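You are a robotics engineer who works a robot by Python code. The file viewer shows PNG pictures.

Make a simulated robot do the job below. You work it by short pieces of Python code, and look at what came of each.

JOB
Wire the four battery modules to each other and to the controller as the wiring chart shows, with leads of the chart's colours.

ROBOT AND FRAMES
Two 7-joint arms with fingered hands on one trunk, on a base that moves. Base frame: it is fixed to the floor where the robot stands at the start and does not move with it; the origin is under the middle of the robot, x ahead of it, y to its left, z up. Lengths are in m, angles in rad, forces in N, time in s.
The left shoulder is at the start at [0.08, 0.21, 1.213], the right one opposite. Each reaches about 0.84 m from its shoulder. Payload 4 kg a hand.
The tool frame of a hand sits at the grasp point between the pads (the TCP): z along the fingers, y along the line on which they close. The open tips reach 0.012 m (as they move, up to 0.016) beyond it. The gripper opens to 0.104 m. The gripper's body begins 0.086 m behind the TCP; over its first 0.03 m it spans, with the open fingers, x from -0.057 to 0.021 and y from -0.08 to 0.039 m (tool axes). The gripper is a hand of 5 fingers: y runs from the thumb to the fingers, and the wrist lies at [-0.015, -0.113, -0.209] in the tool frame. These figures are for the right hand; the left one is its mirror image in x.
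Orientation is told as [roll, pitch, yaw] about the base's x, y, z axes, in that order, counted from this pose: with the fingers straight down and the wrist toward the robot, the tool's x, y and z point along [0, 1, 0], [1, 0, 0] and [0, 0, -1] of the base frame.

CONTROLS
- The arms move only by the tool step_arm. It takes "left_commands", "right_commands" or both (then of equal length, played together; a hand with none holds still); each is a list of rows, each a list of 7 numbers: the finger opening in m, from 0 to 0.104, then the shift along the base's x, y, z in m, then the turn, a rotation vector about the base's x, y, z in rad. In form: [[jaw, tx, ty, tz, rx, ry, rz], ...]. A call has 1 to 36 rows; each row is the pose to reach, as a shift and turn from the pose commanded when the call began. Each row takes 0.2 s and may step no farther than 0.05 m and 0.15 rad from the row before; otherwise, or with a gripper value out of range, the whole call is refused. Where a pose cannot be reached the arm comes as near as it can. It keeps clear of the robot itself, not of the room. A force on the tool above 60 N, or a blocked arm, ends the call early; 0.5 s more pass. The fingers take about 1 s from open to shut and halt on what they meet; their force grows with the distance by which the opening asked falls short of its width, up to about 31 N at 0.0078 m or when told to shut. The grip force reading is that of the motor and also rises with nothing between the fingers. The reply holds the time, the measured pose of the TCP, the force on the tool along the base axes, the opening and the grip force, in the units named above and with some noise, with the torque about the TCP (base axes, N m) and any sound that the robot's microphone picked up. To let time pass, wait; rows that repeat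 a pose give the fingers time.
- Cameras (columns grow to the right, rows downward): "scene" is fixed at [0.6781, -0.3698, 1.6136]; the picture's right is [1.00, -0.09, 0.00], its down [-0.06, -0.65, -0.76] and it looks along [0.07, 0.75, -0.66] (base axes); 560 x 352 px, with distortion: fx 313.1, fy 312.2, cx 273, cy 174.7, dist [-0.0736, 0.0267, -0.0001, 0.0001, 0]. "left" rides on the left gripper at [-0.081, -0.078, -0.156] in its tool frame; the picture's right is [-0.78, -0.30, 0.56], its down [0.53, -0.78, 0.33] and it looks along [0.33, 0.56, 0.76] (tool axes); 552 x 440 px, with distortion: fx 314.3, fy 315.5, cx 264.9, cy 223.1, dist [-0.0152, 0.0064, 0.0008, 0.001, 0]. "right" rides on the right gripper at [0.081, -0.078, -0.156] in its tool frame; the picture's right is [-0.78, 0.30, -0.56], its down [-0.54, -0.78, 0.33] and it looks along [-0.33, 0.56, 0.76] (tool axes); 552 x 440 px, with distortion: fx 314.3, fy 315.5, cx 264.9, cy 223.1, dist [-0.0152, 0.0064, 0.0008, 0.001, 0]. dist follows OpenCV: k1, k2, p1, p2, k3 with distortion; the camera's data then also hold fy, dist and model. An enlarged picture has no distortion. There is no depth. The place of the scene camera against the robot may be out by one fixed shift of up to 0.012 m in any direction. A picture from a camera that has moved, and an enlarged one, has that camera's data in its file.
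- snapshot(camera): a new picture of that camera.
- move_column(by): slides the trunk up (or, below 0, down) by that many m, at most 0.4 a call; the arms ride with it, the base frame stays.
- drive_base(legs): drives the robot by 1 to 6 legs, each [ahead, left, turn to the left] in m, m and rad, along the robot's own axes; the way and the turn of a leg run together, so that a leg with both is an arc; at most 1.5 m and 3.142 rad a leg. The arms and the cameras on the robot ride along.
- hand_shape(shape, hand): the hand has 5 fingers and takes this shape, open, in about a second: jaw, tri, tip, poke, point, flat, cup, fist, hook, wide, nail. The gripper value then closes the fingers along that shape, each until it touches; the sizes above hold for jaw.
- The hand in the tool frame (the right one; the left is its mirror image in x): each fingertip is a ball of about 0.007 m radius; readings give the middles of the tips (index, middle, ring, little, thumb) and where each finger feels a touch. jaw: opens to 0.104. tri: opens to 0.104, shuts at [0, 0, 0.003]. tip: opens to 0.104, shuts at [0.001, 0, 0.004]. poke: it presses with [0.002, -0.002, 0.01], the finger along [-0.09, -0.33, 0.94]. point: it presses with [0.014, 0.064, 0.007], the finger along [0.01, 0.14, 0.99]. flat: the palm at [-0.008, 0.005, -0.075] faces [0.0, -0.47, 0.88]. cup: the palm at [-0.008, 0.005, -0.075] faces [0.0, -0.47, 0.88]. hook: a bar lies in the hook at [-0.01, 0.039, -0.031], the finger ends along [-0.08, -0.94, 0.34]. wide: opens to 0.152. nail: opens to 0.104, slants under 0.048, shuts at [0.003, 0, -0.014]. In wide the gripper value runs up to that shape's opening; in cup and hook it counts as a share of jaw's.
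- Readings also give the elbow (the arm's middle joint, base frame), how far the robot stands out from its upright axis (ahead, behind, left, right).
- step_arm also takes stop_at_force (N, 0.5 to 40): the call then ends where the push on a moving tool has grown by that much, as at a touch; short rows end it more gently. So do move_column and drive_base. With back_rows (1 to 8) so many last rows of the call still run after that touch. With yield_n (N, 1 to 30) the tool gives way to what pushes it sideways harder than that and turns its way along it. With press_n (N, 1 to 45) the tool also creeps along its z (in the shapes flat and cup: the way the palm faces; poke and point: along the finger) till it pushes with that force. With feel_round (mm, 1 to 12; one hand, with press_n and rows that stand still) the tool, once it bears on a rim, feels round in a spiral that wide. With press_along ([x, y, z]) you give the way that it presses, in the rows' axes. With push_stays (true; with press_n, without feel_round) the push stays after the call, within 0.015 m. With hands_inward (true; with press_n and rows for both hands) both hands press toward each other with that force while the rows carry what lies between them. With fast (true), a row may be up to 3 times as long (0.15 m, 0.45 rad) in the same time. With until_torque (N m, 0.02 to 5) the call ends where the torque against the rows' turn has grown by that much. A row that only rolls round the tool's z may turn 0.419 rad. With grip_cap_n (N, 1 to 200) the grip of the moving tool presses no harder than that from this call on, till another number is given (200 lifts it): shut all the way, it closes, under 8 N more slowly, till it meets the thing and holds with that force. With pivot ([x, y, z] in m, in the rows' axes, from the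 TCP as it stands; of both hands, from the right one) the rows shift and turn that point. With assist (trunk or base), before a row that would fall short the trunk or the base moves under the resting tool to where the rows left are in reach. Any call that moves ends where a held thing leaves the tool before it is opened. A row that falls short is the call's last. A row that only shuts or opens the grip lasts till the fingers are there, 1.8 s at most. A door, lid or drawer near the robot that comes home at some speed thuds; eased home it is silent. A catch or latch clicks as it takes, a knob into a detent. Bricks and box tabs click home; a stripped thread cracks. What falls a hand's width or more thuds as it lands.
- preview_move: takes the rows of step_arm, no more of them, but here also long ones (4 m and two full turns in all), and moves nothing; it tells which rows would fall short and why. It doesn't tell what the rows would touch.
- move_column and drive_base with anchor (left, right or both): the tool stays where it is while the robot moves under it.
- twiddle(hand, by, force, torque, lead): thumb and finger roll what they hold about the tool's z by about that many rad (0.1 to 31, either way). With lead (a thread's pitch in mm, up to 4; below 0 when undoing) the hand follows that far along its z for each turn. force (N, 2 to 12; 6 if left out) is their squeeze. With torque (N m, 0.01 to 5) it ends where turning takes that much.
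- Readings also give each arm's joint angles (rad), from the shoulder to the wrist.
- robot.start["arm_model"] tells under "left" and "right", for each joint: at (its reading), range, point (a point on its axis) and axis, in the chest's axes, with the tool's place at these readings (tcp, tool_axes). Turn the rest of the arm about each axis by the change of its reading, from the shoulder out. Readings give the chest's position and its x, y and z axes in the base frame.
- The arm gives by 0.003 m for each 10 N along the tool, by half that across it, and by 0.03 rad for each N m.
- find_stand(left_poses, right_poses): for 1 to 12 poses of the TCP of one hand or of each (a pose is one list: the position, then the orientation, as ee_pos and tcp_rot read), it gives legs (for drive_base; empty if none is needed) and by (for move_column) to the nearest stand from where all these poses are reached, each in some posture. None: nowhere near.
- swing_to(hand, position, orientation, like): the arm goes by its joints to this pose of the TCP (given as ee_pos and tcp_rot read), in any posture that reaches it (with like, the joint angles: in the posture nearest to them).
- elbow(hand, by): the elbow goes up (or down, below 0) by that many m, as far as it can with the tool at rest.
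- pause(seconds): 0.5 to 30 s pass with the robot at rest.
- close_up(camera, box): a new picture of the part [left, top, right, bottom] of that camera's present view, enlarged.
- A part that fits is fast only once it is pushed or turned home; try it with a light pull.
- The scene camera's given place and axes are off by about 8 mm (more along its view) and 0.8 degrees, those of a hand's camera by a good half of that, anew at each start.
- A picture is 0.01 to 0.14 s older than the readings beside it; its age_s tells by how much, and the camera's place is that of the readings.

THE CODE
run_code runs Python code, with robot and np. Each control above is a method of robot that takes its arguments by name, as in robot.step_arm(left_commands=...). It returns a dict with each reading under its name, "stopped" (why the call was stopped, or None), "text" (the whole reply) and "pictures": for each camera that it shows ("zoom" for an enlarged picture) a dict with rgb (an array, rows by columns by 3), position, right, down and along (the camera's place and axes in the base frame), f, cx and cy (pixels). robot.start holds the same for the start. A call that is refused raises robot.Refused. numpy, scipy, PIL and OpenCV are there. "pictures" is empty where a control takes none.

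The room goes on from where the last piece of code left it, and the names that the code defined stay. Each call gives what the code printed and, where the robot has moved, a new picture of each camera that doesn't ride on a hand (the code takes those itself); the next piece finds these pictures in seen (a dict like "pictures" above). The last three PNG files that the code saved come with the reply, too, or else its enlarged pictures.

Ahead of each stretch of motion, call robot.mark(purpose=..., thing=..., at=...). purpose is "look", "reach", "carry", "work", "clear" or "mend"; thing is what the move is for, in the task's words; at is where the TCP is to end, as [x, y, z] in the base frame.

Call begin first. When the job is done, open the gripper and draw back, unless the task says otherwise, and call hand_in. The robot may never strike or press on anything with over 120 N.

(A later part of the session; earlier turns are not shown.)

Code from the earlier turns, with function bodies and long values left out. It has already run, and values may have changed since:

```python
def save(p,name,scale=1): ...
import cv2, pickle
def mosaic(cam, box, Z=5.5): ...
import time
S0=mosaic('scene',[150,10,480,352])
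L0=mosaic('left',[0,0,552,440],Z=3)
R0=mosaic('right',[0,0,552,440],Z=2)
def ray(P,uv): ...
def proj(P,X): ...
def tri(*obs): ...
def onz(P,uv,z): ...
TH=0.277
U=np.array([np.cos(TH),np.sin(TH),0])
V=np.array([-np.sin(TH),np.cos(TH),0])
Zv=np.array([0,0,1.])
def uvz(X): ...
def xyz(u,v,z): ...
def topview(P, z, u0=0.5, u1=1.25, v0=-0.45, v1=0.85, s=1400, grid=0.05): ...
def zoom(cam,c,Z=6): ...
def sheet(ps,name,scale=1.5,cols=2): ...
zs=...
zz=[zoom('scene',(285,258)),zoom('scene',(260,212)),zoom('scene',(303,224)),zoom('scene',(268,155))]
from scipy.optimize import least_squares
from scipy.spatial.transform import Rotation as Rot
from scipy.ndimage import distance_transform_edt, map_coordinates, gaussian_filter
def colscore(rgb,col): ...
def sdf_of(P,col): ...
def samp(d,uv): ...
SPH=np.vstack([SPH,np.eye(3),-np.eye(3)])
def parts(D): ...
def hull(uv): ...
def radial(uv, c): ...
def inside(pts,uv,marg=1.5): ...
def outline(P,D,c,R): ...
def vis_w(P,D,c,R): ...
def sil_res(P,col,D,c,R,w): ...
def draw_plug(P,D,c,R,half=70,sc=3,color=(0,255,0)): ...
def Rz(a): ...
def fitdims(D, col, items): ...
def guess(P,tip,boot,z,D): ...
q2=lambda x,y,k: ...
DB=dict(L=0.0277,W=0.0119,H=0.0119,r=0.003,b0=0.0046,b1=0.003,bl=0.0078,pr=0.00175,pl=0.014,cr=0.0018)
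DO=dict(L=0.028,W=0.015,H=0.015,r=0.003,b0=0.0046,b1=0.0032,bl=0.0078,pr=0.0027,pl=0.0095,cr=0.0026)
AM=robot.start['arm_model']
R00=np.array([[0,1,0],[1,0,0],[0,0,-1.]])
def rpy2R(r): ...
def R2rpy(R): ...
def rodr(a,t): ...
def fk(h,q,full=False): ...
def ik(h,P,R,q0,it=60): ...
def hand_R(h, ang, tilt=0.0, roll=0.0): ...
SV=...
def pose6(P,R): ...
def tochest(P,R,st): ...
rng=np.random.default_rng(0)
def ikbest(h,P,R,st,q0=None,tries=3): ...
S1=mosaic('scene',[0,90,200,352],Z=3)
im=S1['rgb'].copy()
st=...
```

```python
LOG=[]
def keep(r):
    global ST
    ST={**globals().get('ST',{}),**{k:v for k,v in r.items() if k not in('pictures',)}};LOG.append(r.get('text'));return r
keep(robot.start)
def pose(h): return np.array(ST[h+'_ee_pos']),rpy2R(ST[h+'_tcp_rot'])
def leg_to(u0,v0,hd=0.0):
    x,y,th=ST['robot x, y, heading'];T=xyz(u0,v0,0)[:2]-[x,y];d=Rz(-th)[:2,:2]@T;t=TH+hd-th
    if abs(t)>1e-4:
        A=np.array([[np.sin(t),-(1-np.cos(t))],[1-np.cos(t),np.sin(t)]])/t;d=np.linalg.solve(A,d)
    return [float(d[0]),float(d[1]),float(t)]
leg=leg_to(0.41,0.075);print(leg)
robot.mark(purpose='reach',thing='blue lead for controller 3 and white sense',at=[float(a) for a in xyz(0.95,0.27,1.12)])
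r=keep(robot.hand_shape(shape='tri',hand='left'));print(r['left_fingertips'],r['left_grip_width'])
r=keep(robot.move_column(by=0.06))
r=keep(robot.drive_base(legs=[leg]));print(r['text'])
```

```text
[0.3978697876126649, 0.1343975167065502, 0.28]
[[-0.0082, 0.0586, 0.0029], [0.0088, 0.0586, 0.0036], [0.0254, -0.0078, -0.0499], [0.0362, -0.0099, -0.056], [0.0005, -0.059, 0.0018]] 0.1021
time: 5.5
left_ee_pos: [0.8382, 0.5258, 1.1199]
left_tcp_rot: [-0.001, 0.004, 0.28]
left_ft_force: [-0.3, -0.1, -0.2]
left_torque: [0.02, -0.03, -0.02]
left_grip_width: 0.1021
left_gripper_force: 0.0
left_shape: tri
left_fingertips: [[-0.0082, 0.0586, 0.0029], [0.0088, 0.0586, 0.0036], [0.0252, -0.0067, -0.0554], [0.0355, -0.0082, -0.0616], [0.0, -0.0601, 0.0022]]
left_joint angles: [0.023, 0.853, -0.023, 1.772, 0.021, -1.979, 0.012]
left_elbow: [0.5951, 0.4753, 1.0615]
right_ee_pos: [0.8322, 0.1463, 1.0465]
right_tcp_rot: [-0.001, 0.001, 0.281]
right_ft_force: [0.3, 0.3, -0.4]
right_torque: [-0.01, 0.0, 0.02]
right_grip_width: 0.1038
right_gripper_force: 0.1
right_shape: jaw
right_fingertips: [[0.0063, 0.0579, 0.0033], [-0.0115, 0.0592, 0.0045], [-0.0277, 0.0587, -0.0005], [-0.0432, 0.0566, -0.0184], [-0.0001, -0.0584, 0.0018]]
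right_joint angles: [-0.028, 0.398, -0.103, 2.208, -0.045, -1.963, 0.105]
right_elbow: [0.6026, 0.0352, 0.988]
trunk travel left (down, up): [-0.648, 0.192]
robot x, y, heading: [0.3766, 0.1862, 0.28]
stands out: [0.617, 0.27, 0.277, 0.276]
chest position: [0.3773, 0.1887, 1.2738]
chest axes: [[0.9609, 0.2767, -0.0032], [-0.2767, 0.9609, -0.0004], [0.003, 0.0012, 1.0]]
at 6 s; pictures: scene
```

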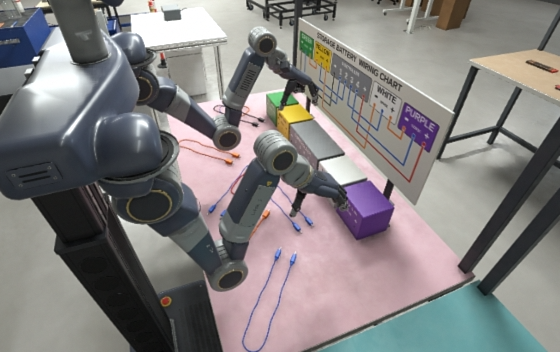

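```python
def tag(P,cam):
    P['cam']=cam
    if cam!='scene':
        P['tp'],P['tR']=pose(cam)
    return P
_st=ST.copy()
ST.update({k:v for k,v in robot.start.items() if k!='pictures'})
tag(S0,'scene');tag(L0,'left');tag(R0,'right')
for z in zs: tag(z,'left')
for z in zz: tag(z,'scene')
ST=_st
L1=tag(mosaic('left',[0,0,552,440],Z=3),'left');save(L1,'l1.png')
R1=tag(mosaic('right',[0,0,552,440],Z=3),'right');save(R1,'r1.png')
for P in (L0,L1,R0,R1): print(P['tR'].T@(P['position']-P['tp']),P['tR'].T@P['along'],P['tR'].T@P['right'])
```

```text
[-0.0832 -0.0771 -0.1551] [0.3331 0.5546 0.7626] [-0.7767 -0.2973  0.5554]
[-0.0819 -0.0772 -0.1565] [0.333  0.556  0.7615] [-0.7759 -0.2974  0.5564]
[ 0.0811 -0.0789 -0.155 ] [-0.3358  0.5568  0.7598] [-0.774   0.2966 -0.5594]
[ 0.0796 -0.0778 -0.1557] [-0.3339  0.5536  0.7629] [-0.7767  0.2972 -0.5555]
at 6 s; pictures: l1.png, r1.png
```

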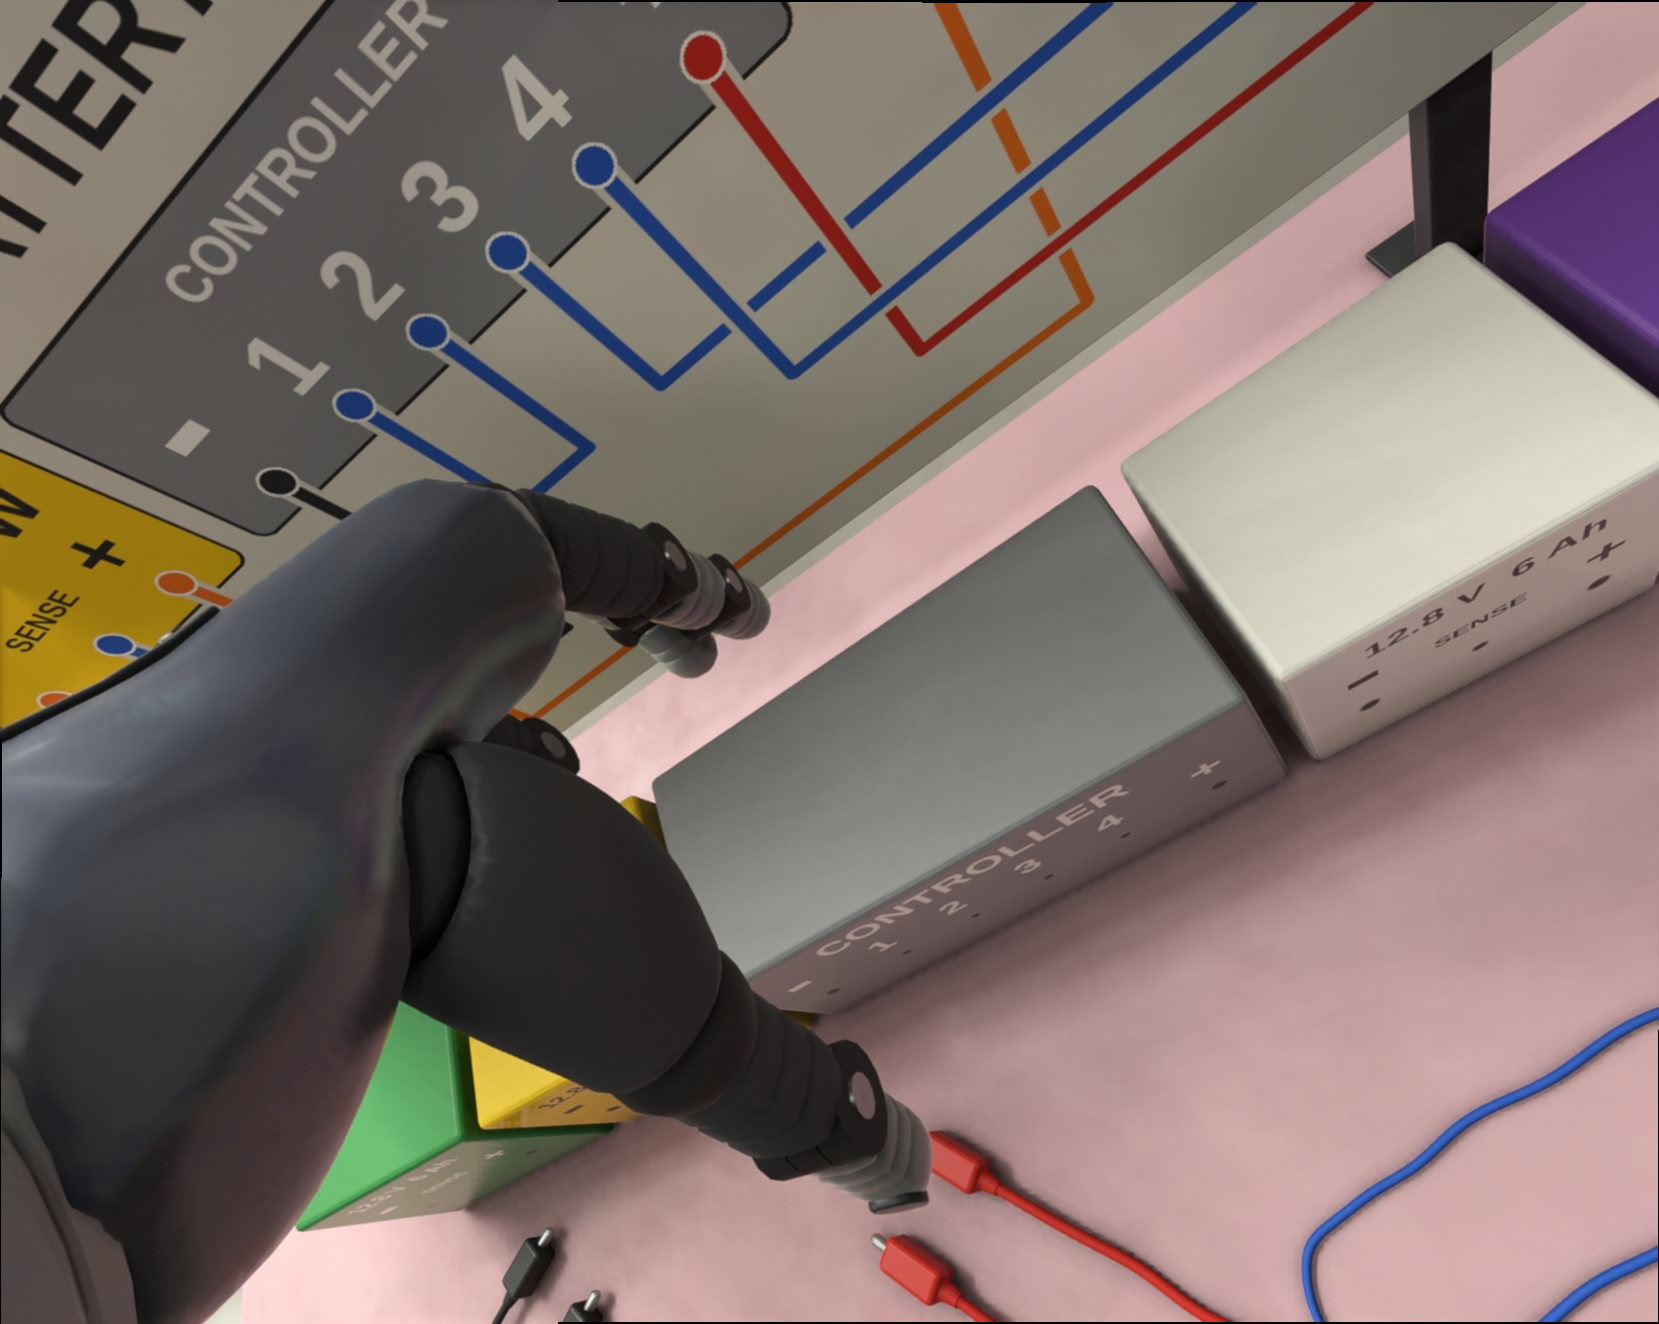

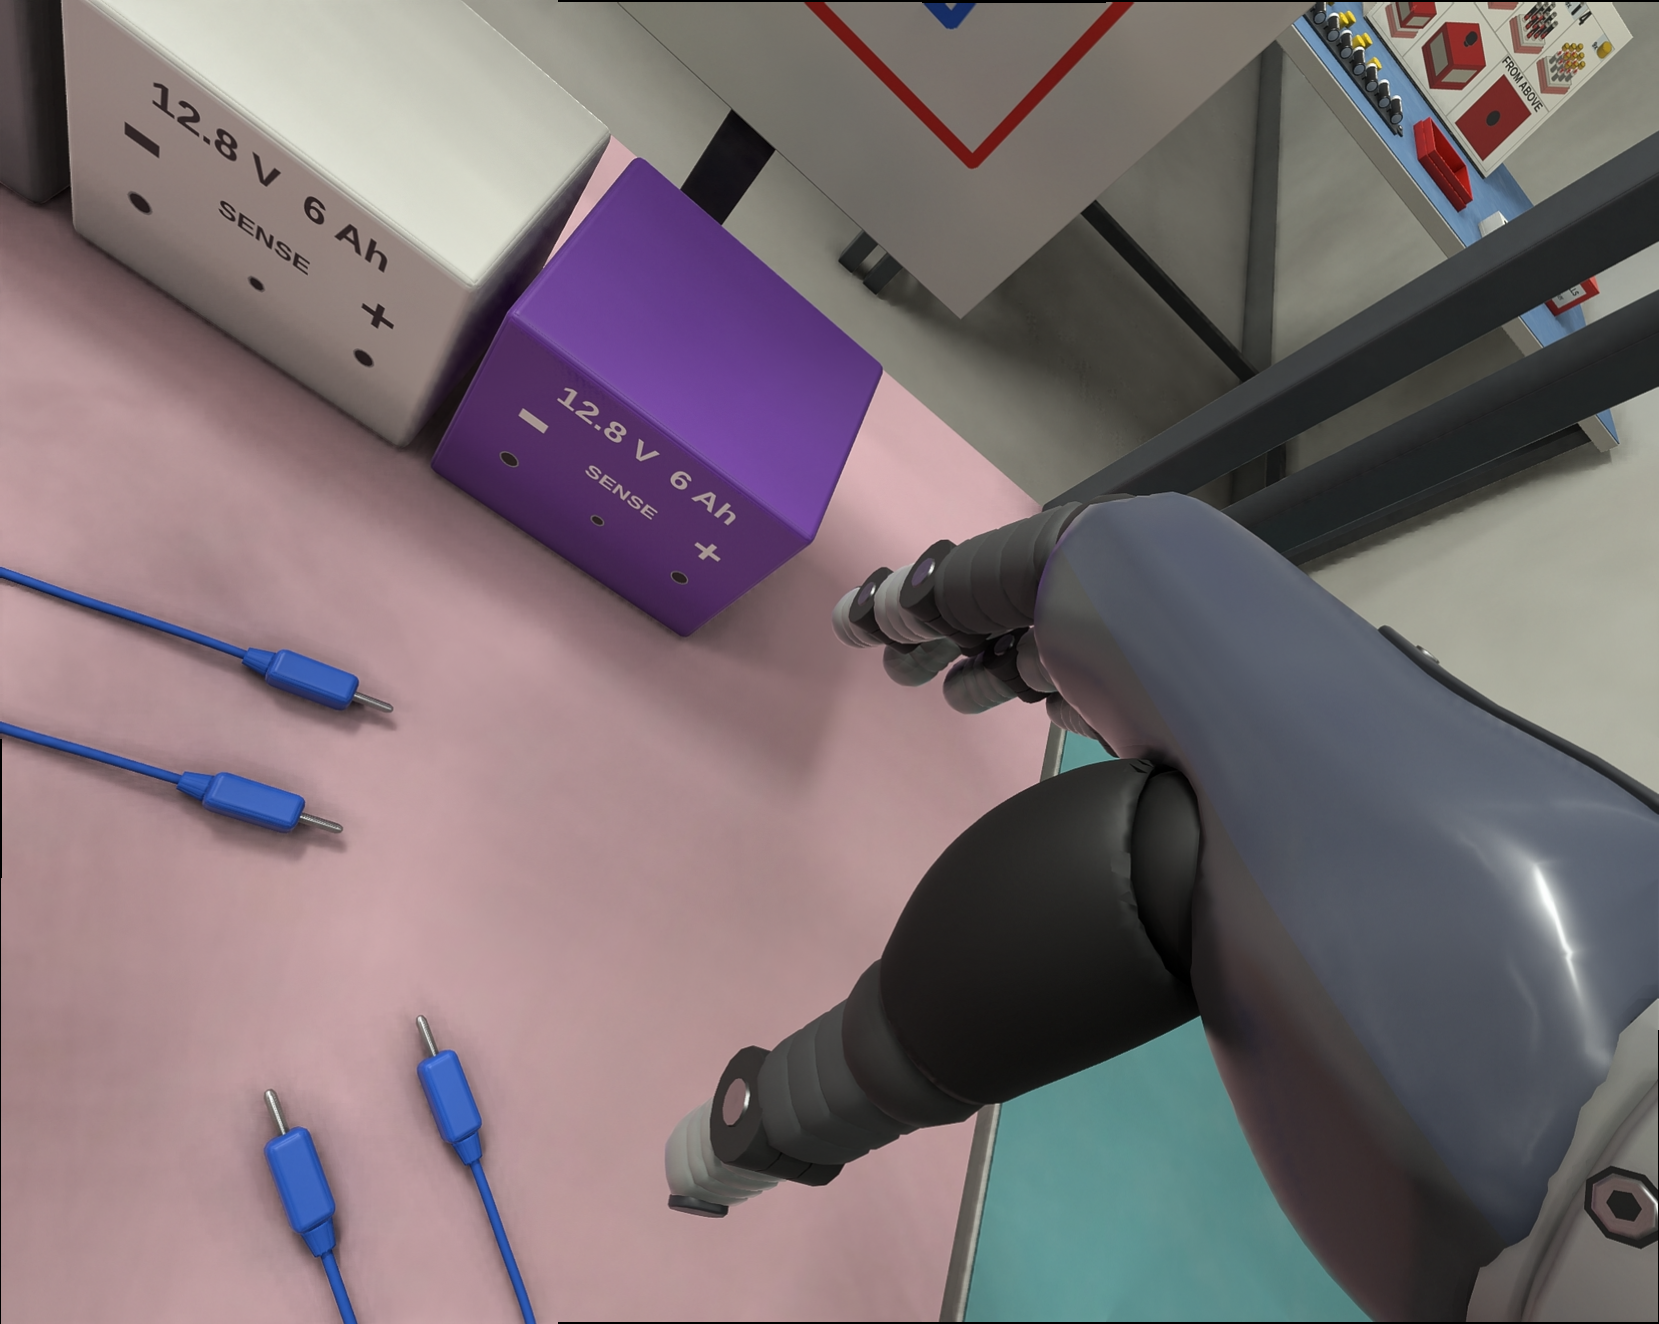

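```python
from scipy.ndimage import label as cc_label
def blob(P,uv,rad,dark=True):
    S=4;h=int(rad*2.2)+3
    x0,y0=int(round(uv[0]))-h,int(round(uv[1]))-h
    H,W=P['rgb'].shape[:2]
    if x0<0 or y0<0 or x0+2*h+1>W or y0+2*h+1>H: return None
    c=P['rgb'][y0:y0+2*h+1,x0:x0+2*h+1].astype(np.float32)
    c=cv2.resize(c,None,fx=S,fy=S,interpolation=cv2.INTER_CUBIC)
    yy,xx=np.mgrid[:c.shape[0],:c.shape[1]];sx,sy=(uv[0]-x0+.5)*S-.5,(uv[1]-y0+.5)*S-.5
    rr=np.hypot(xx-sx,yy-sy)/S
    if dark:
        g=gaussian_filter(c.sum(-1),S*0.6);g2=np.where(rr<rad*1.0,g,1e9);iy,ix=np.unravel_index(g2.argmin(),g.shape)
        bg=np.median(g[(rr>rad*1.6)]);m=g<(g[iy,ix]+bg)/2
        con=bg-g[iy,ix]
    else:
        iy,ix=int(sy),int(sx);s=np.median(c[rr<rad*0.3],0);d=gaussian_filter(np.linalg.norm(c-s,axis=-1),S*0.4);m=d<32;con=99
        m=cv2.morphologyEx(m.astype(np.uint8),cv2.MORPH_OPEN,cv2.getStructuringElement(cv2.MORPH_ELLIPSE,(int(rad*S*0.9)|1,)*2))>0
    lb,n=cc_label(m);k=lb[iy,ix]
    if k==0 or con<12: return None
    m=lb==k
    if m[0].any() or m[-1].any() or m[:,0].any() or m[:,-1].any(): return None
    return np.array([(xx[m].mean()+.5)/S-.5+x0,(yy[m].mean()+.5)/S-.5+y0])
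OBS=[]  # (picture, landmark, uv, sigma px)
def addobs(P,name,uv,rad=None,dark=True,sig=None):
    c=np.array(uv,float) if rad is None else blob(P,uv,rad,dark)
    if c is None: print('miss',name);return
    OBS.append((P,name,c,sig or (0.5 if rad else 1.2)));return c
for n,uv in {'P+':(1104.5,1174.5),'Ps':(1068,1124),'P-':(1033,1077),'W+':(984,1010),'Ws':(954,969),'W-':(925,929),'C+':(885,874),'C4':(860,840),'C3':(837,809),'C2':(816,779),'C1':(795,751),'C-':(774,724),'Y+':(744,684),'Ys':(726,658),'Y-':(708,633),'G+':(682,597),'Gs':(666,575),'G-':(650,553)}.items(): addobs(S0,n,uv,5 if n[1] in '+-' else 4)
for n,uv in {'P+':(725,268),'Ps':(682,320),'P-':(639,372),'W+':(578,447)}.items(): addobs(L0,n,uv,7)
for n,uv in {'W+':(1599,583),'Ws':(1480,647),'W-':(1369,705),'C+':(1218,785),'C4':(1125,834),'C3':(1048,877),'C2':(976,915),'C1':(907,952),'C-':(833,991),'Y-':(615,1108),'G+':(532,1152)}.items(): addobs(L1,n,uv,8 if n[1] in '+-' or n[0]=='W' else 5)
for n,uv in {'P+':(679,577),'Ps':(597,520),'P-':(509,459),'W+':(364,358),'Ws':(256,284),'W-':(140,203)}.items(): addobs(R1,n,uv,11 if n[1] in '+-' else 8)
for n,uv in {'cP+':(1479,737),'cPs':(1424,692),'cP-':(1371,652),'cW+':(1299,597),'cWs':(1255,563),'cW-':(1213,531),'cC+':(1155,485),'cC4':(1118,457),'cC3':(1087,433),'cC2':(1058,410),'cC1':(1031,387),'cC-':(1000,365),'cY+':(959,332),'cYs':(933,311)}.items(): addobs(S0,n,uv,7 if n[1] in 'PW' else 5,False)
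for n,uv in {'cW+':(98,46),'cWs':(56,109)}.items(): addobs(L0,n,uv,12,False)
for n,uv in {'cC+':(702,57),'cC4':(594,165),'cC3':(507,252),'cC2':(428,332),'cC1':(354,405),'cC-':(277,482),'cY+':(175,583),'cYs':(113,645)}.items(): addobs(L1,n,uv,17 if n[1]=='C' else 14,False)
def showobs(obs,name='a.png'):
    ims=[]
    for P,n,c,s in obs:
        M=np.array([[3,0,-c[0]*3+60],[0,3,-c[1]*3+60]]);im=cv2.warpAffine(P['rgb'],M,(121,121),flags=cv2.INTER_CUBIC)
        cv2.drawMarker(im,(60,60),(0,255,0),cv2.MARKER_CROSS,9,1);cv2.putText(im,n,(2,12),0,0.45,(255,255,0),1);ims.append(im)
    sheet(ims,name,1,14)
showobs(OBS)
MP=np.array([-0.081,-0.078,-0.156])
for P in (L0,L1,R0,R1):
    C=np.c_[P['right'],P['down'],P['along']];print(Rot.from_matrix(C).as_euler('xyz'))
```

```text
miss G+
[-2.7313  0.5888 -1.9364]
[-2.7341  0.5877 -1.6591]
[-2.7313 -0.5902 -1.2054]
[-2.7341 -0.5895 -0.9235]
at 6 s; pictures: a.png
```

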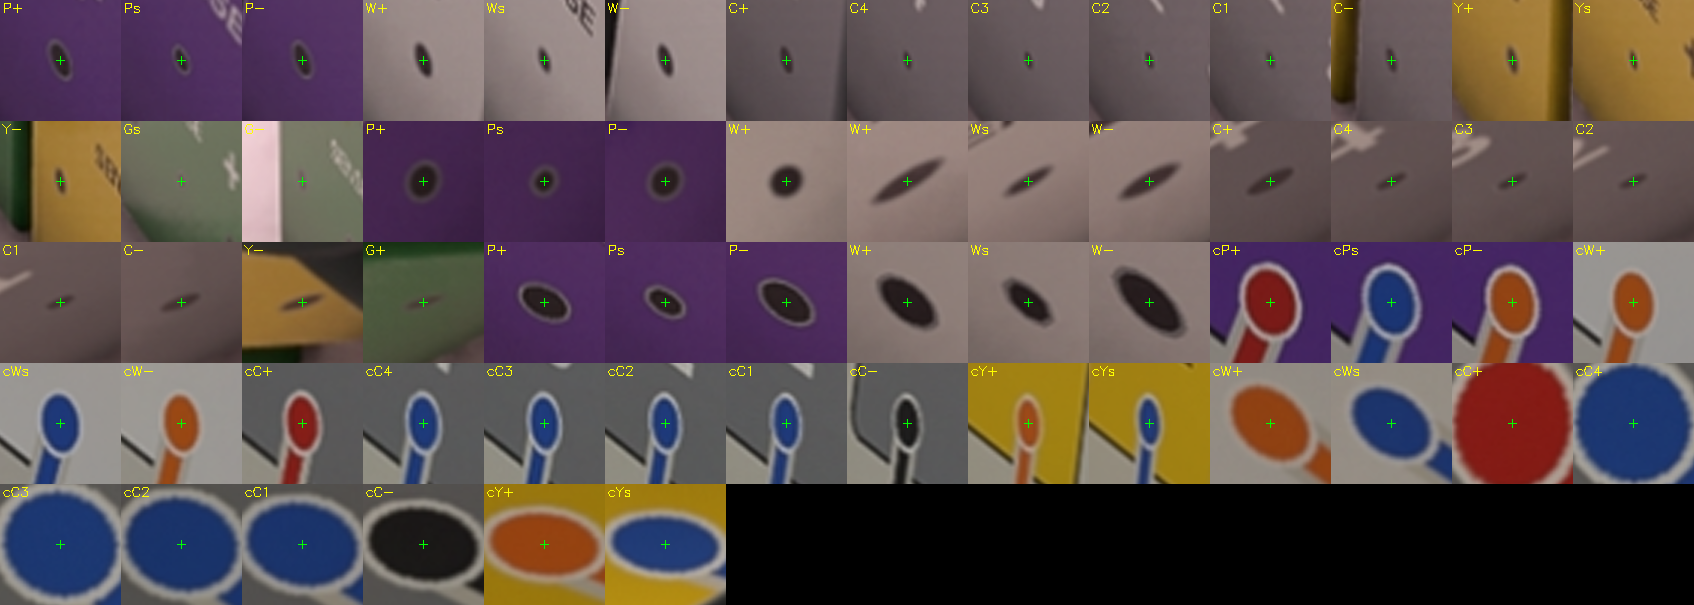

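```python
CAL={c:np.zeros(7) for c in('scene','left','right')}   # shift (camera axes), turn, focal scale
def cal(P,x=None):
    # picture with the calibrated camera; shares pixels and caches
    if x is None: x=CAL[P['cam']]
    raw=P.get('raw',P)
    C=np.c_[raw['right'],raw['down'],raw['along']];u_,_,vt=np.linalg.svd(C);C=u_@vt
    C2=C@Rot.from_rotvec(x[3:6]).as_matrix()
    Q=dict(P);Q.update(raw=raw,position=raw['position']+C@x[:3],right=C2[:,0],down=C2[:,1],along=C2[:,2],f=raw['f']*(1+x[6]))
    return Q
ZT=0.857
PL={'b4a':(0.75,-0.06,45),'b4b':(0.785,-0.09,45),'o3a':(0.738,0.13,35),'o3b':(0.768,0.095,35),'b3a':(0.838,0.01,-83),'b3b':(0.883,0.018,-83),
'b2a':(0.612,0.178,-140),'b2b':(0.643,0.144,-140),'ra':(0.876,0.423,42),'rb':(0.908,0.39,42),'o2a':(0.727,0.398,-55),'o2b':(0.762,0.428,-55),
'ka':(0.905,0.62,-65),'kb':(0.943,0.646,-65),'b1a':(0.767,0.583,-97),'b1b':(0.813,0.578,-97),'o1a':(0.683,0.663,-155),'o1b':(0.712,0.625,-155)}
COL={'b':'blue','o':'orange','r':'red','k':'black'}
def dims(n): return DB if n[0]=='b' else DO
def crop(P,uv,half):
    H,W=P['rgb'].shape[:2];x0=int(max(0,uv[0]-half));y0=int(max(0,uv[1]-half));x1=int(min(W,uv[0]+half));y1=int(min(H,uv[1]+half))
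    Q={k:v for k,v in P.items() if not k.startswith('sdf')};Q.update(rgb=P['rgb'][y0:y1,x0:x1],cx=P['cx']-x0,cy=P['cy']-y0);return Q
def pxmm(P,c): return P['f']/((c-P['position'])@P['along'])*1e-3
def fit_flat(P,n,c,yaw,search=0.012):
    D=dims(n);col=COL[n[0]];k=pxmm(P,c);Q=crop(P,proj(P,c),k*55)
    d=sdf_of(Q,col);best=None;R=Rz(yaw)
    for dy in (-0.2,0,0.2):
        R=Rz(yaw+dy);o,ob,pr=outline(Q,D,c,R);w=vis_w(Q,D,c,R);pts=np.vstack([o,ob])[w>0];c0=proj(Q,c)
        for dx_ in np.arange(-search,search+1e-6,0.002):
            for dy_ in np.arange(-search,search+1e-6,0.002):
                c1=c+[dx_,dy_,0];sh=proj(Q,c1)-c0
                e=np.minimum(np.abs(samp(d,pts+sh)),3*k).mean()+max(0,samp(d,(c0+sh)[None])[0]+3*k)
                if best is None or e<best[0]: best=(e,c1,yaw+dy)
    x=np.r_[best[1][:2],best[2]]
    for it in range(2):
        w=vis_w(Q,D,np.r_[x[:2],c[2]],Rz(x[2]))
        s=least_squares(lambda x:sil_res(Q,col,D,np.r_[x[:2],c[2]],Rz(x[2]),w)/k,x,loss='cauchy',f_scale=0.3,x_scale=[.001,.001,.05],max_nfev=20);x=s.x
    return np.r_[x[:2],c[2]],x[2],float(np.median(np.abs(s.fun[w>0])))
PLUG={}
ims=[]
for n,(u,v,a) in PL.items():
    c,y,e=fit_flat(cal(S0),n,xyz(u,v,ZT+dims(n)['H']/2),TH+np.radians(a));PLUG[n]=(c,y)
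    print(n,uvz(c),round(np.degrees(y-TH),1),round(e,2));OBS.append((S0,n,proj(cal(S0),c),0.6));ims.append(draw_plug(cal(S0),dims(n),c,Rz(y),50,2))
for P,ns in ((L0,['b4a','b4b','b3a','b3b','o3a','o3b','b2b','o2a']),(L1,['ra','kb']),(R1,['b3a','b3b','b4a','b4b'])):
    for n in ns:
        c,y,e=fit_flat(cal(P),n,*PLUG[n]);print(n,uvz(c)-uvz(PLUG[n][0]),round(np.degrees(y-PLUG[n][1]),1),round(e,2));OBS.append((P,n,proj(cal(P),c),0.7));ims.append(draw_plug(cal(P),dims(n),c,Rz(y),100,1))
sheet(ims,'a.png',1,8)
```

```text
b4a [ 0.7483 -0.0604  0.8629] 50.0 0.07
b4b [ 0.783  -0.0902  0.8629] 49.8 0.05
o3a [0.7384 0.1272 0.8645] 41.2 0.07
o3b [0.7678 0.0921 0.8645] 41.2 0.1
b3a [0.8386 0.0101 0.8629] -80.2 0.04
b3b [0.8837 0.018  0.8629] -80.2 0.07
b2a [0.6112 0.1773 0.8629] -134.9 0.09
b2b [0.6437 0.1446 0.8629] -137.4 0.07
ra [0.8763 0.4176 0.8645] 42.9 0.1
rb [0.9073 0.3835 0.8645] 43.8 0.07
o2a [0.7268 0.3959 0.8645] -49.2 0.11
o2b [0.7614 0.4258 0.8645] -49.9 0.06
ka [0.9044 0.6117 0.8645] -54.2 0.53
kb [0.9423 0.6367 0.8645] -58.7 0.5
b1a [0.7684 0.5852 0.8629] -97.1 0.05
b1b [0.815  0.5793 0.8629] -101.9 0.08
o1a [0.6818 0.6602 0.8645] -152.7 0.1
o1b [0.7095 0.6206 0.8645] -150.4 0.16
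b4a [0.0047 0.0023 0.    ] -1.0 0.09
b4b [0.0047 0.003  0.    ] -0.8 0.06
b3a [0.0042 0.0026 0.    ] 0.3 0.14
b3b [0.0043 0.0028 0.    ] 0.2 0.1
o3a [0.0042 0.0009 0.    ] -1.1 0.11
o3b [0.0044 0.0015 0.    ] -1.5 0.08
b2b [ 0.0047 -0.0003  0.    ] 0.3 0.07
o2a [0.0033 0.0008 0.    ] 0.0 0.07
ra [0.005  0.0046 0.    ] 0.5 0.09
kb [0.0031 0.0059 0.    ] -0.5 0.37
b3a [ 0.0055 -0.0041  0.    ] 1.1 0.17
b3b [ 0.0051 -0.0038  0.    ] 0.8 0.04
b4a [ 0.0073 -0.0045  0.    ] -0.2 0.16
b4b [ 0.0072 -0.0036  0.    ] -0.1 0.14
at 6 s; pictures: a.png
```

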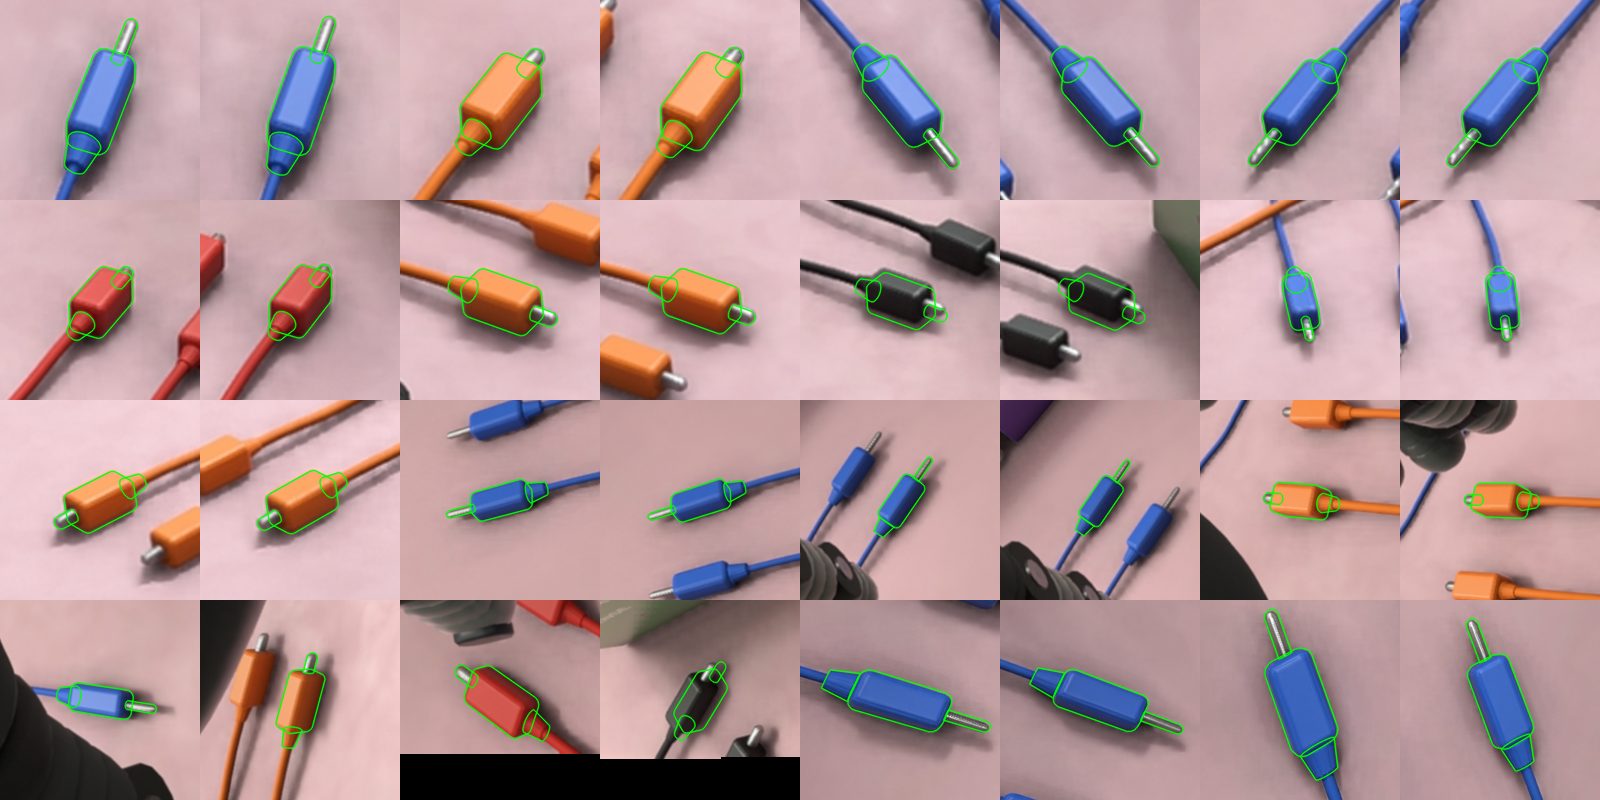

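```python
from scipy.sparse import lil_matrix
CAMS=['scene','left','right']
EXTRA=[]  # extra conditions: functions (landmarks, zt) -> residuals
def run_ba(verbose=True):
    global ZT,LM,COV
    names=sorted({o[1] for o in OBS});views=[]
    def vkey(P): return (P['cam'],)+tuple(np.round(P.get('raw',P)['position'],4))
    for o in OBS:
        if vkey(o[0]) not in views: views.append(vkey(o[0]))
    LM0=globals().get('LM',{})
    X0=[]
    for n in names:
        ob=[(cal(P),uv) for P,m,uv,s in OBS if m==n]
        if n in LM0: X0.append(LM0[n])
        elif n in SV: X0.append(xyz(0.987,SV[n],0.896))
        elif n[0]=='c':
            o,d=ray(*ob[0]);X0.append(o+d*(1.144-o@U)/(d@U))
        else: X0.append(onz(*ob[0],ZT+dims(n)['H']/2))
    nv=len(views);nl=len(names)
    # globals: table z, socket z, socket u, socket slope, chart u, chart slope, chart lean
    x0=np.r_[np.concatenate([CAL[c] for c in CAMS]),ZT,0.896,0.987,0,1.144,0,0,np.zeros(6*nv),np.ravel(X0)]
    groups={}
    for P,n,uv,s in OBS: groups.setdefault(id(P),[P,[],[],[]]);g=groups[id(P)];g[1].append(names.index(n));g[2].append(uv);g[3].append(s)
    groups=[(P,np.array(i),np.array(uv),np.array(s),CAMS.index(P['cam']),views.index(vkey(P))) for P,i,uv,s in groups.values()]
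    isS=np.array([n in SV for n in names]);isC=np.array([n[0]=='c' for n in names]);isP=~isS&~isC
    hP=np.array([dims(n)['H']/2 for n in names])[isP]
    pri=np.r_[[.008,.008,.012,.012,.012,.012,.002],[.004,.004,.005,.007,.007,.007,.002],[.004,.004,.005,.007,.007,.007,.002]]
    vs=np.tile([.00025]*3+[.0005]*3,nv)
    def f(x):
        g=x[21:28];vw=x[28:28+6*nv].reshape(nv,6);X=x[28+6*nv:].reshape(nl,3);res=[]
        for P,i,uv,s,ci,vi in groups:
            Q=cal(P,x[7*ci:7*ci+7]+np.r_[vw[vi],0]);res.append(((proj(Q,X[i])-uv)/s[:,None]).ravel())
        u=X@U;v=X@V
        res+=[x[:21]/pri,vw.ravel()/vs,(X[isP,2]-g[0]-hP)/.0004,(X[isS,2]-g[1])/.0002,(u[isS]-g[2]-g[3]*v[isS])/.0003,(u[isC]-g[4]-g[5]*v[isC]-g[6]*(X[isC,2]-1.15))/.0003,[g[6]/0.02]]
        L=dict(zip(names,X))
        for e in EXTRA: res.append(e(L,g[0]))
        return np.concatenate(res)
    s=least_squares(f,x0,loss='soft_l1',f_scale=2,x_scale=0.001,max_nfev=15);x=s.x
    for i,c in enumerate(CAMS): CAL[c]=x[7*i:7*i+7]
    ZT=x[21];LM=dict(zip(names,x[28+6*nv:].reshape(nl,3)))
    sd=np.sqrt(np.diag(np.linalg.inv(s.jac.T@s.jac)))
    if verbose:
        for i,c in enumerate(CAMS): print(c,CAL[c]*1e3,'sd',(sd[7*i:7*i+7]*1e3).round(1))
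        print('globals',x[21:28],'sd',sd[21:28]*1e3)
        k=0
        for P,i,uv,sg,ci,vi in groups:
            r=s.fun[k:k+2*len(i)].reshape(-1,2);k+=2*len(i);nr=np.linalg.norm(r,axis=1)
            if len(i)>1 or nr.max()>2.5: print(P['cam'],vi,len(i),'rms',round(float(np.sqrt((r**2).mean())),2),[(names[a],round(b,1)) for a,b in zip(i,nr) if b>2.5],(x[28+6*vi:34+6*vi]*1e3).round(2))
t=time.time();run_ba();print(time.time()-t)
for n in SV:
    if n in LM: print(n,uvz(LM[n]))
```

```text
scene [ 2.7051  2.0709  0.2111  2.4998 -2.4349 -1.8508 -0.6988] sd [4.  3.3 4.4 1.4 2.  1.9 1.9]
left [ 0.2461  1.1457 -4.7766 -1.5038  4.4623  1.2893  0.0617] sd [2.8 2.8 3.6 1.8 1.6 1.8 1.9]
right [-3.4907  0.4631 -7.0815 -0.7426 -2.1491  1.8151 -1.8203] sd [3.1 2.8 3.8 4.5 3.8 2.3 2.3]
globals [ 0.8574  0.8945  0.9875  0.0009  1.1439 -0.0009 -0.    ] sd [ 3.7065  3.6895  3.2709  2.1172  3.5137  3.319  19.9982]
scene 0 49 rms 0.81 [('C1', np.float64(4.1)), ('C-', np.float64(2.9))] [ 0.03 -0.02  0.04  0.25 -0.32 -0.25]
left 1 14 rms 0.96 [('W+', np.float64(3.5))] [ 0.    0.01  0.03 -0.46  0.28 -0.34]
left 2 21 rms 1.46 [('C1', np.float64(7.6)), ('C-', np.float64(3.6))] [-0.    0.01  0.11  0.54  0.42  0.27]
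right 3 10 rms 0.59 [] [ 0.08  0.01  0.25 -0.15 -0.15  0.31]
2.3199615478515625
P+ [ 0.9875 -0.0708  0.8946]
Ps [ 0.9876 -0.0308  0.8946]
P- [0.9876 0.0093 0.8946]
W+ [0.9879 0.0699 0.8944]
Ws [0.9877 0.11   0.8944]
W- [0.9876 0.1502 0.8945]
C+ [0.9878 0.21   0.8945]
C4 [0.9878 0.2511 0.8945]
C3 [0.9878 0.2874 0.8944]
C2 [0.9879 0.3236 0.8945]
C1 [0.9871 0.3575 0.8947]
C- [0.9874 0.3995 0.8947]
Y+ [0.9882 0.4632 0.8943]
Ys [0.9882 0.5035 0.8943]
Y- [0.988  0.5421 0.8947]
G+ [0.9881 0.6035 0.8945]
Gs [0.9883 0.6444 0.8943]
G- [0.9884 0.6846 0.8943]
at 6 s; pictures: none, as the robot has not moved
```

```python
def colscore(rgb,col):
    f=rgb.astype(np.float32)+8;R,G,B=f[...,0],f[...,1],f[...,2]
    if col=='blue': return (B-R)/(B+R)-0.12
    if col=='orange': return (R-B)/(R+B)-0.27
    if col=='red': return (R-G)/(R+G)-0.24
    if col=='black':
        g=cv2.GaussianBlur(f,(0,0),1.0)
        return np.minimum((135-f.max(-1))/400,(7-(g[...,0]-g[...,1]))/100)
OBS=[o for o in OBS if o[1] not in('ka','kb')]
ims=[]
for P,n in ((S0,'ka'),(S0,'kb'),(L1,'kb')):
    c,y,e=fit_flat(cal(P),n,*PLUG[n]);print(n,uvz(c),np.degrees(y-TH),e);ims.append(draw_plug(cal(P),DO,c,Rz(y),60,3))
    if P is S0: PLUG[n]=(c,y)
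def facepic(P,v0,v1,z0=0.86,z1=0.96,s=4000,u=0.9877):
    vv=v1-np.arange(int((v1-v0)*s))/s;z=z1-np.arange(int((z1-z0)*s))/s
    X=u*U+vv[None,:,None]*V+z[:,None,None]*Zv;m=proj(P,X).astype(np.float32)
    im=cv2.remap(P['rgb'],m[...,0],m[...,1],cv2.INTER_CUBIC).copy()
    for g in np.arange(np.ceil(v0*100)/100,v1,0.01):
        x=int((v1-g)*s);cv2.line(im,(x,im.shape[0]-25),(x,im.shape[0]),(0,255,0),1)
        if round(g*100)%2==0: cv2.putText(im,'%.2f'%g,(x+2,im.shape[0]-28),0,0.4,(255,255,0),1)
    return im
sheet(ims,'b.png',1,3)
sheet([facepic(cal(S0),0.05,0.45),facepic(cal(L1),0.05,0.45)],'a.png',1,1)
for P,n,uv,s in OBS:
    if n in SV:
        o,d=ray(cal(P),uv);X=o+d*(0.9877-o@U)/(d@U);X2=onz(cal(P),uv,0.8945);print(P['cam'],n,uvz(X),uvz(X2)) if n[0]=='C' else None
```

```text
ka [0.9052 0.6205 0.8645] -72.18508631945393 1.1027647434703018
kb [0.9441 0.6475 0.8645] -73.95557505999754 0.7582513685799198
kb [0.9415 0.6479 0.8645] -57.811251624414744 0.34346029266926376
scene C+ [0.9877 0.2094 0.8949] [0.9879 0.2097 0.8945]
scene C4 [0.9877 0.2505 0.895 ] [0.988  0.251  0.8945]
scene C3 [0.9877 0.2868 0.8948] [0.9879 0.2871 0.8945]
scene C2 [0.9877 0.3226 0.895 ] [0.988  0.3233 0.8945]
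scene C1 [0.9877 0.3587 0.8952] [0.9881 0.3596 0.8945]
scene C- [0.9877 0.3999 0.8953] [0.9882 0.4009 0.8945]
left C+ [0.9877 0.21   0.8947] [0.9878 0.21   0.8945]
left C4 [0.9877 0.2511 0.8944] [0.9877 0.2511 0.8945]
left C3 [0.9877 0.2873 0.8941] [0.9876 0.2872 0.8945]
left C2 [0.9877 0.3235 0.894 ] [0.9876 0.3234 0.8945]
left C1 [0.9877 0.3598 0.8941] [0.9876 0.3596 0.8945]
left C- [0.9877 0.4011 0.894 ] [0.9875 0.4008 0.8945]
at 6 s; pictures: b.png, a.png
```

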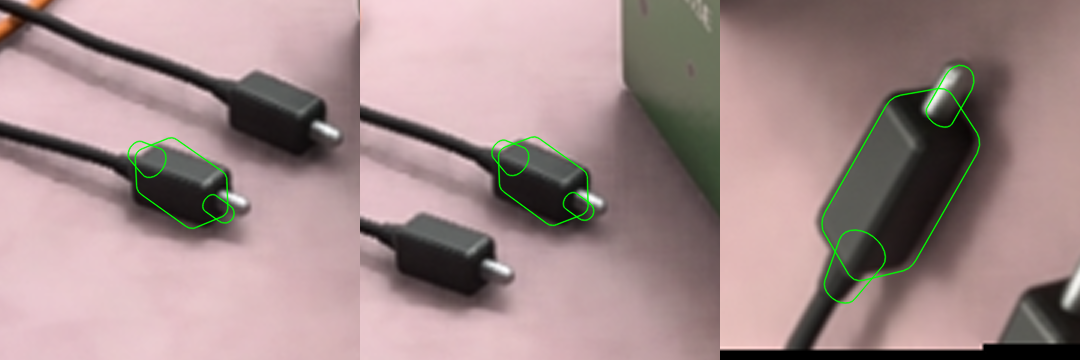

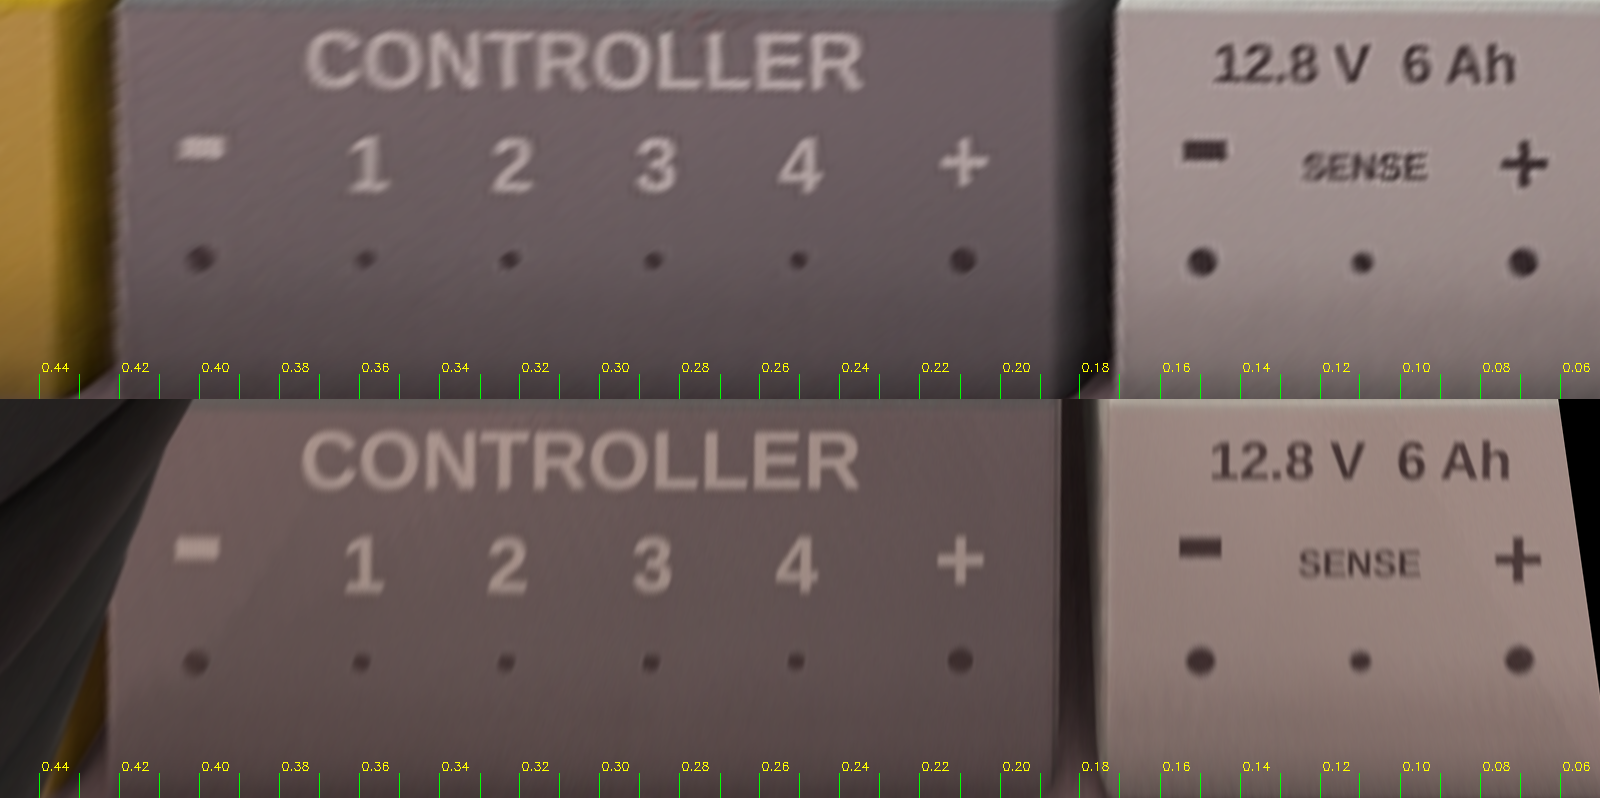

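```python
run_ba();run_ba()
for n in SV:
    if n in LM: print(n,uvz(LM[n]),end='; ')
# the camera's given pose is a cleaner reading of the tool pose than ee_pos
def nominal(h):
    s=-1 if h=='left' else 1
    al=np.array([-s*0.3339,0.5553,0.7617]);ri=np.array([-0.7759,s*0.2971,-s*0.5566])
    al/=np.linalg.norm(al);ri-=al*(ri@al);ri/=np.linalg.norm(ri)
    return np.array([s*0.0812,-0.0778,-0.1556]),np.c_[ri,np.cross(al,ri),al]
NOM={h:nominal(h) for h in('left','right')}
def toolpose(P):
    raw=P.get('raw',P);p,Cn=NOM[P['cam']];C=np.c_[raw['right'],raw['down'],raw['along']];u_,_,vt=np.linalg.svd(C);R=u_@vt@Cn.T
    return raw['position']-R@p,R
for P in (L0,L1,R0,R1): p,R=toolpose(P);print(p,R2rpy(R),P['tp'])
def draw_tips(P,tips,r=0.007):
    Q=cal(P);p,R=toolpose(P);im=P['rgb'].copy()
    for t_ in tips:
        h=hull(proj(Q,p+R@np.array(t_)+SPH*r));cv2.polylines(im,[np.round(h*16).astype(np.int32)],True,(0,255,0),1,cv2.LINE_AA,4)
    return im
a=draw_tips(L1,[[-0.0082,0.0586,0.0029],[0.0088,0.0586,0.0036],[0,-0.0595,0.002]]);b=draw_tips(R1,[[0.0063,0.0579,0.0033],[-0.0115,0.0592,0.0045],[0,-0.0584,0.0018]])
sheet([a[500:760,580:840],a[1020:1280,740:1000],b[500:760,780:1040],b[1020:1280,620:880]],'a.png',2.5,2)
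```

```text
scene [ 7.3785  3.7457 -1.8712  0.6549 -3.5702 -6.955  -0.4974] sd [3.9 3.2 4.3 1.3 1.9 1.9 1.9]
left [ 1.8649 -0.4927 -2.6036  0.5381  7.1145 -3.7952 -0.2938] sd [2.8 2.8 3.3 1.8 1.6 1.7 1.9]
right [-2.5508 -1.0905 -2.2056 -2.8529  1.3003 -0.2063 -0.1172] sd [3.  2.9 3.4 4.3 3.6 2.2 2. ]
globals [ 0.8518  0.8922  0.9913 -0.0043  1.1484 -0.0071 -0.    ] sd [ 3.3565  3.3499  3.1495  2.0314  3.3859  3.1695 20.    ]
scene 0 47 rms 0.14 [] [ 0.01  0.   -0.    0.   -0.01 -0.01]
left 1 14 rms 0.17 [] [-0.01  0.01 -0.01  0.05 -0.03  0.07]
left 2 20 rms 0.1 [] [ 0.01 -0.01  0.   -0.04  0.07 -0.09]
right 3 10 rms 0.1 [] [-0.01 -0.   -0.01 -0.01  0.01 -0.  ]
scene [ 7.308   3.6961 -1.9259  0.6567 -3.5509 -6.9378 -0.4994] sd [3.9 3.2 4.3 1.3 1.9 1.9 1.9]
left [ 1.8411 -0.4794 -2.6991  0.5521  7.1197 -3.7732 -0.2936] sd [2.8 2.8 3.3 1.8 1.6 1.7 1.9]
right [-2.5272 -1.0735 -2.3057 -2.8682  1.3175 -0.1869 -0.1128] sd [3.  2.9 3.4 4.3 3.6 2.2 2. ]
globals [ 0.8519  0.8923  0.9913 -0.0043  1.1484 -0.0071 -0.    ] sd [ 3.3616  3.355   3.1508  2.0315  3.3872  3.1696 20.    ]
scene 0 47 rms 0.14 [] [ 0.01  0.   -0.    0.   -0.01 -0.01]
left 1 14 rms 0.17 [] [-0.01  0.01 -0.01  0.05 -0.03  0.07]
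left 2 20 rms 0.1 [] [ 0.01 -0.01  0.   -0.04  0.07 -0.09]
right 3 10 rms 0.1 [] [-0.01 -0.   -0.01 -0.01  0.01 -0.  ]
P+ [ 0.9915 -0.0741  0.8923]; Ps [ 0.9914 -0.034   0.8923]; P- [0.9913 0.0061 0.8923]; W+ [0.991  0.0663 0.8923]; Ws [0.9908 0.1064 0.8923]; W- [0.9906 0.1465 0.8923]; C+ [0.9904 0.2066 0.8923]; C4 [0.9902 0.2477 0.8923]; C3 [0.99   0.2839 0.8923]; C2 [0.9899 0.3199 0.8923]; C1 [0.9897 0.3561 0.8923]; C- [0.9895 0.3971 0.8923]; Y+ [0.9893 0.4575 0.8923]; Ys [0.9891 0.4978 0.8923]; Y- [0.989  0.5379 0.8923]; G+ [0.9888 0.5984 0.8923]; Gs [0.9885 0.6381 0.8923]; G- [0.9883 0.6781 0.8923]; [0.5399 0.1946 1.0598] [-0.0013  0.0008  0.0002] [0.5393 0.1968 1.0605]
[0.8392 0.5252 1.1208] [-0.0016  0.0034  0.2791] [0.8382 0.5258 1.1199]
[ 0.428  -0.1677  0.9861] [ 0.0001  0.0003 -0.0004] [ 0.4288 -0.1672  0.9863]
[0.8323 0.1447 1.0464] [-0.0002  0.0027  0.2799] [0.8322 0.1463 1.0465]
at 6 s; pictures: a.png
```

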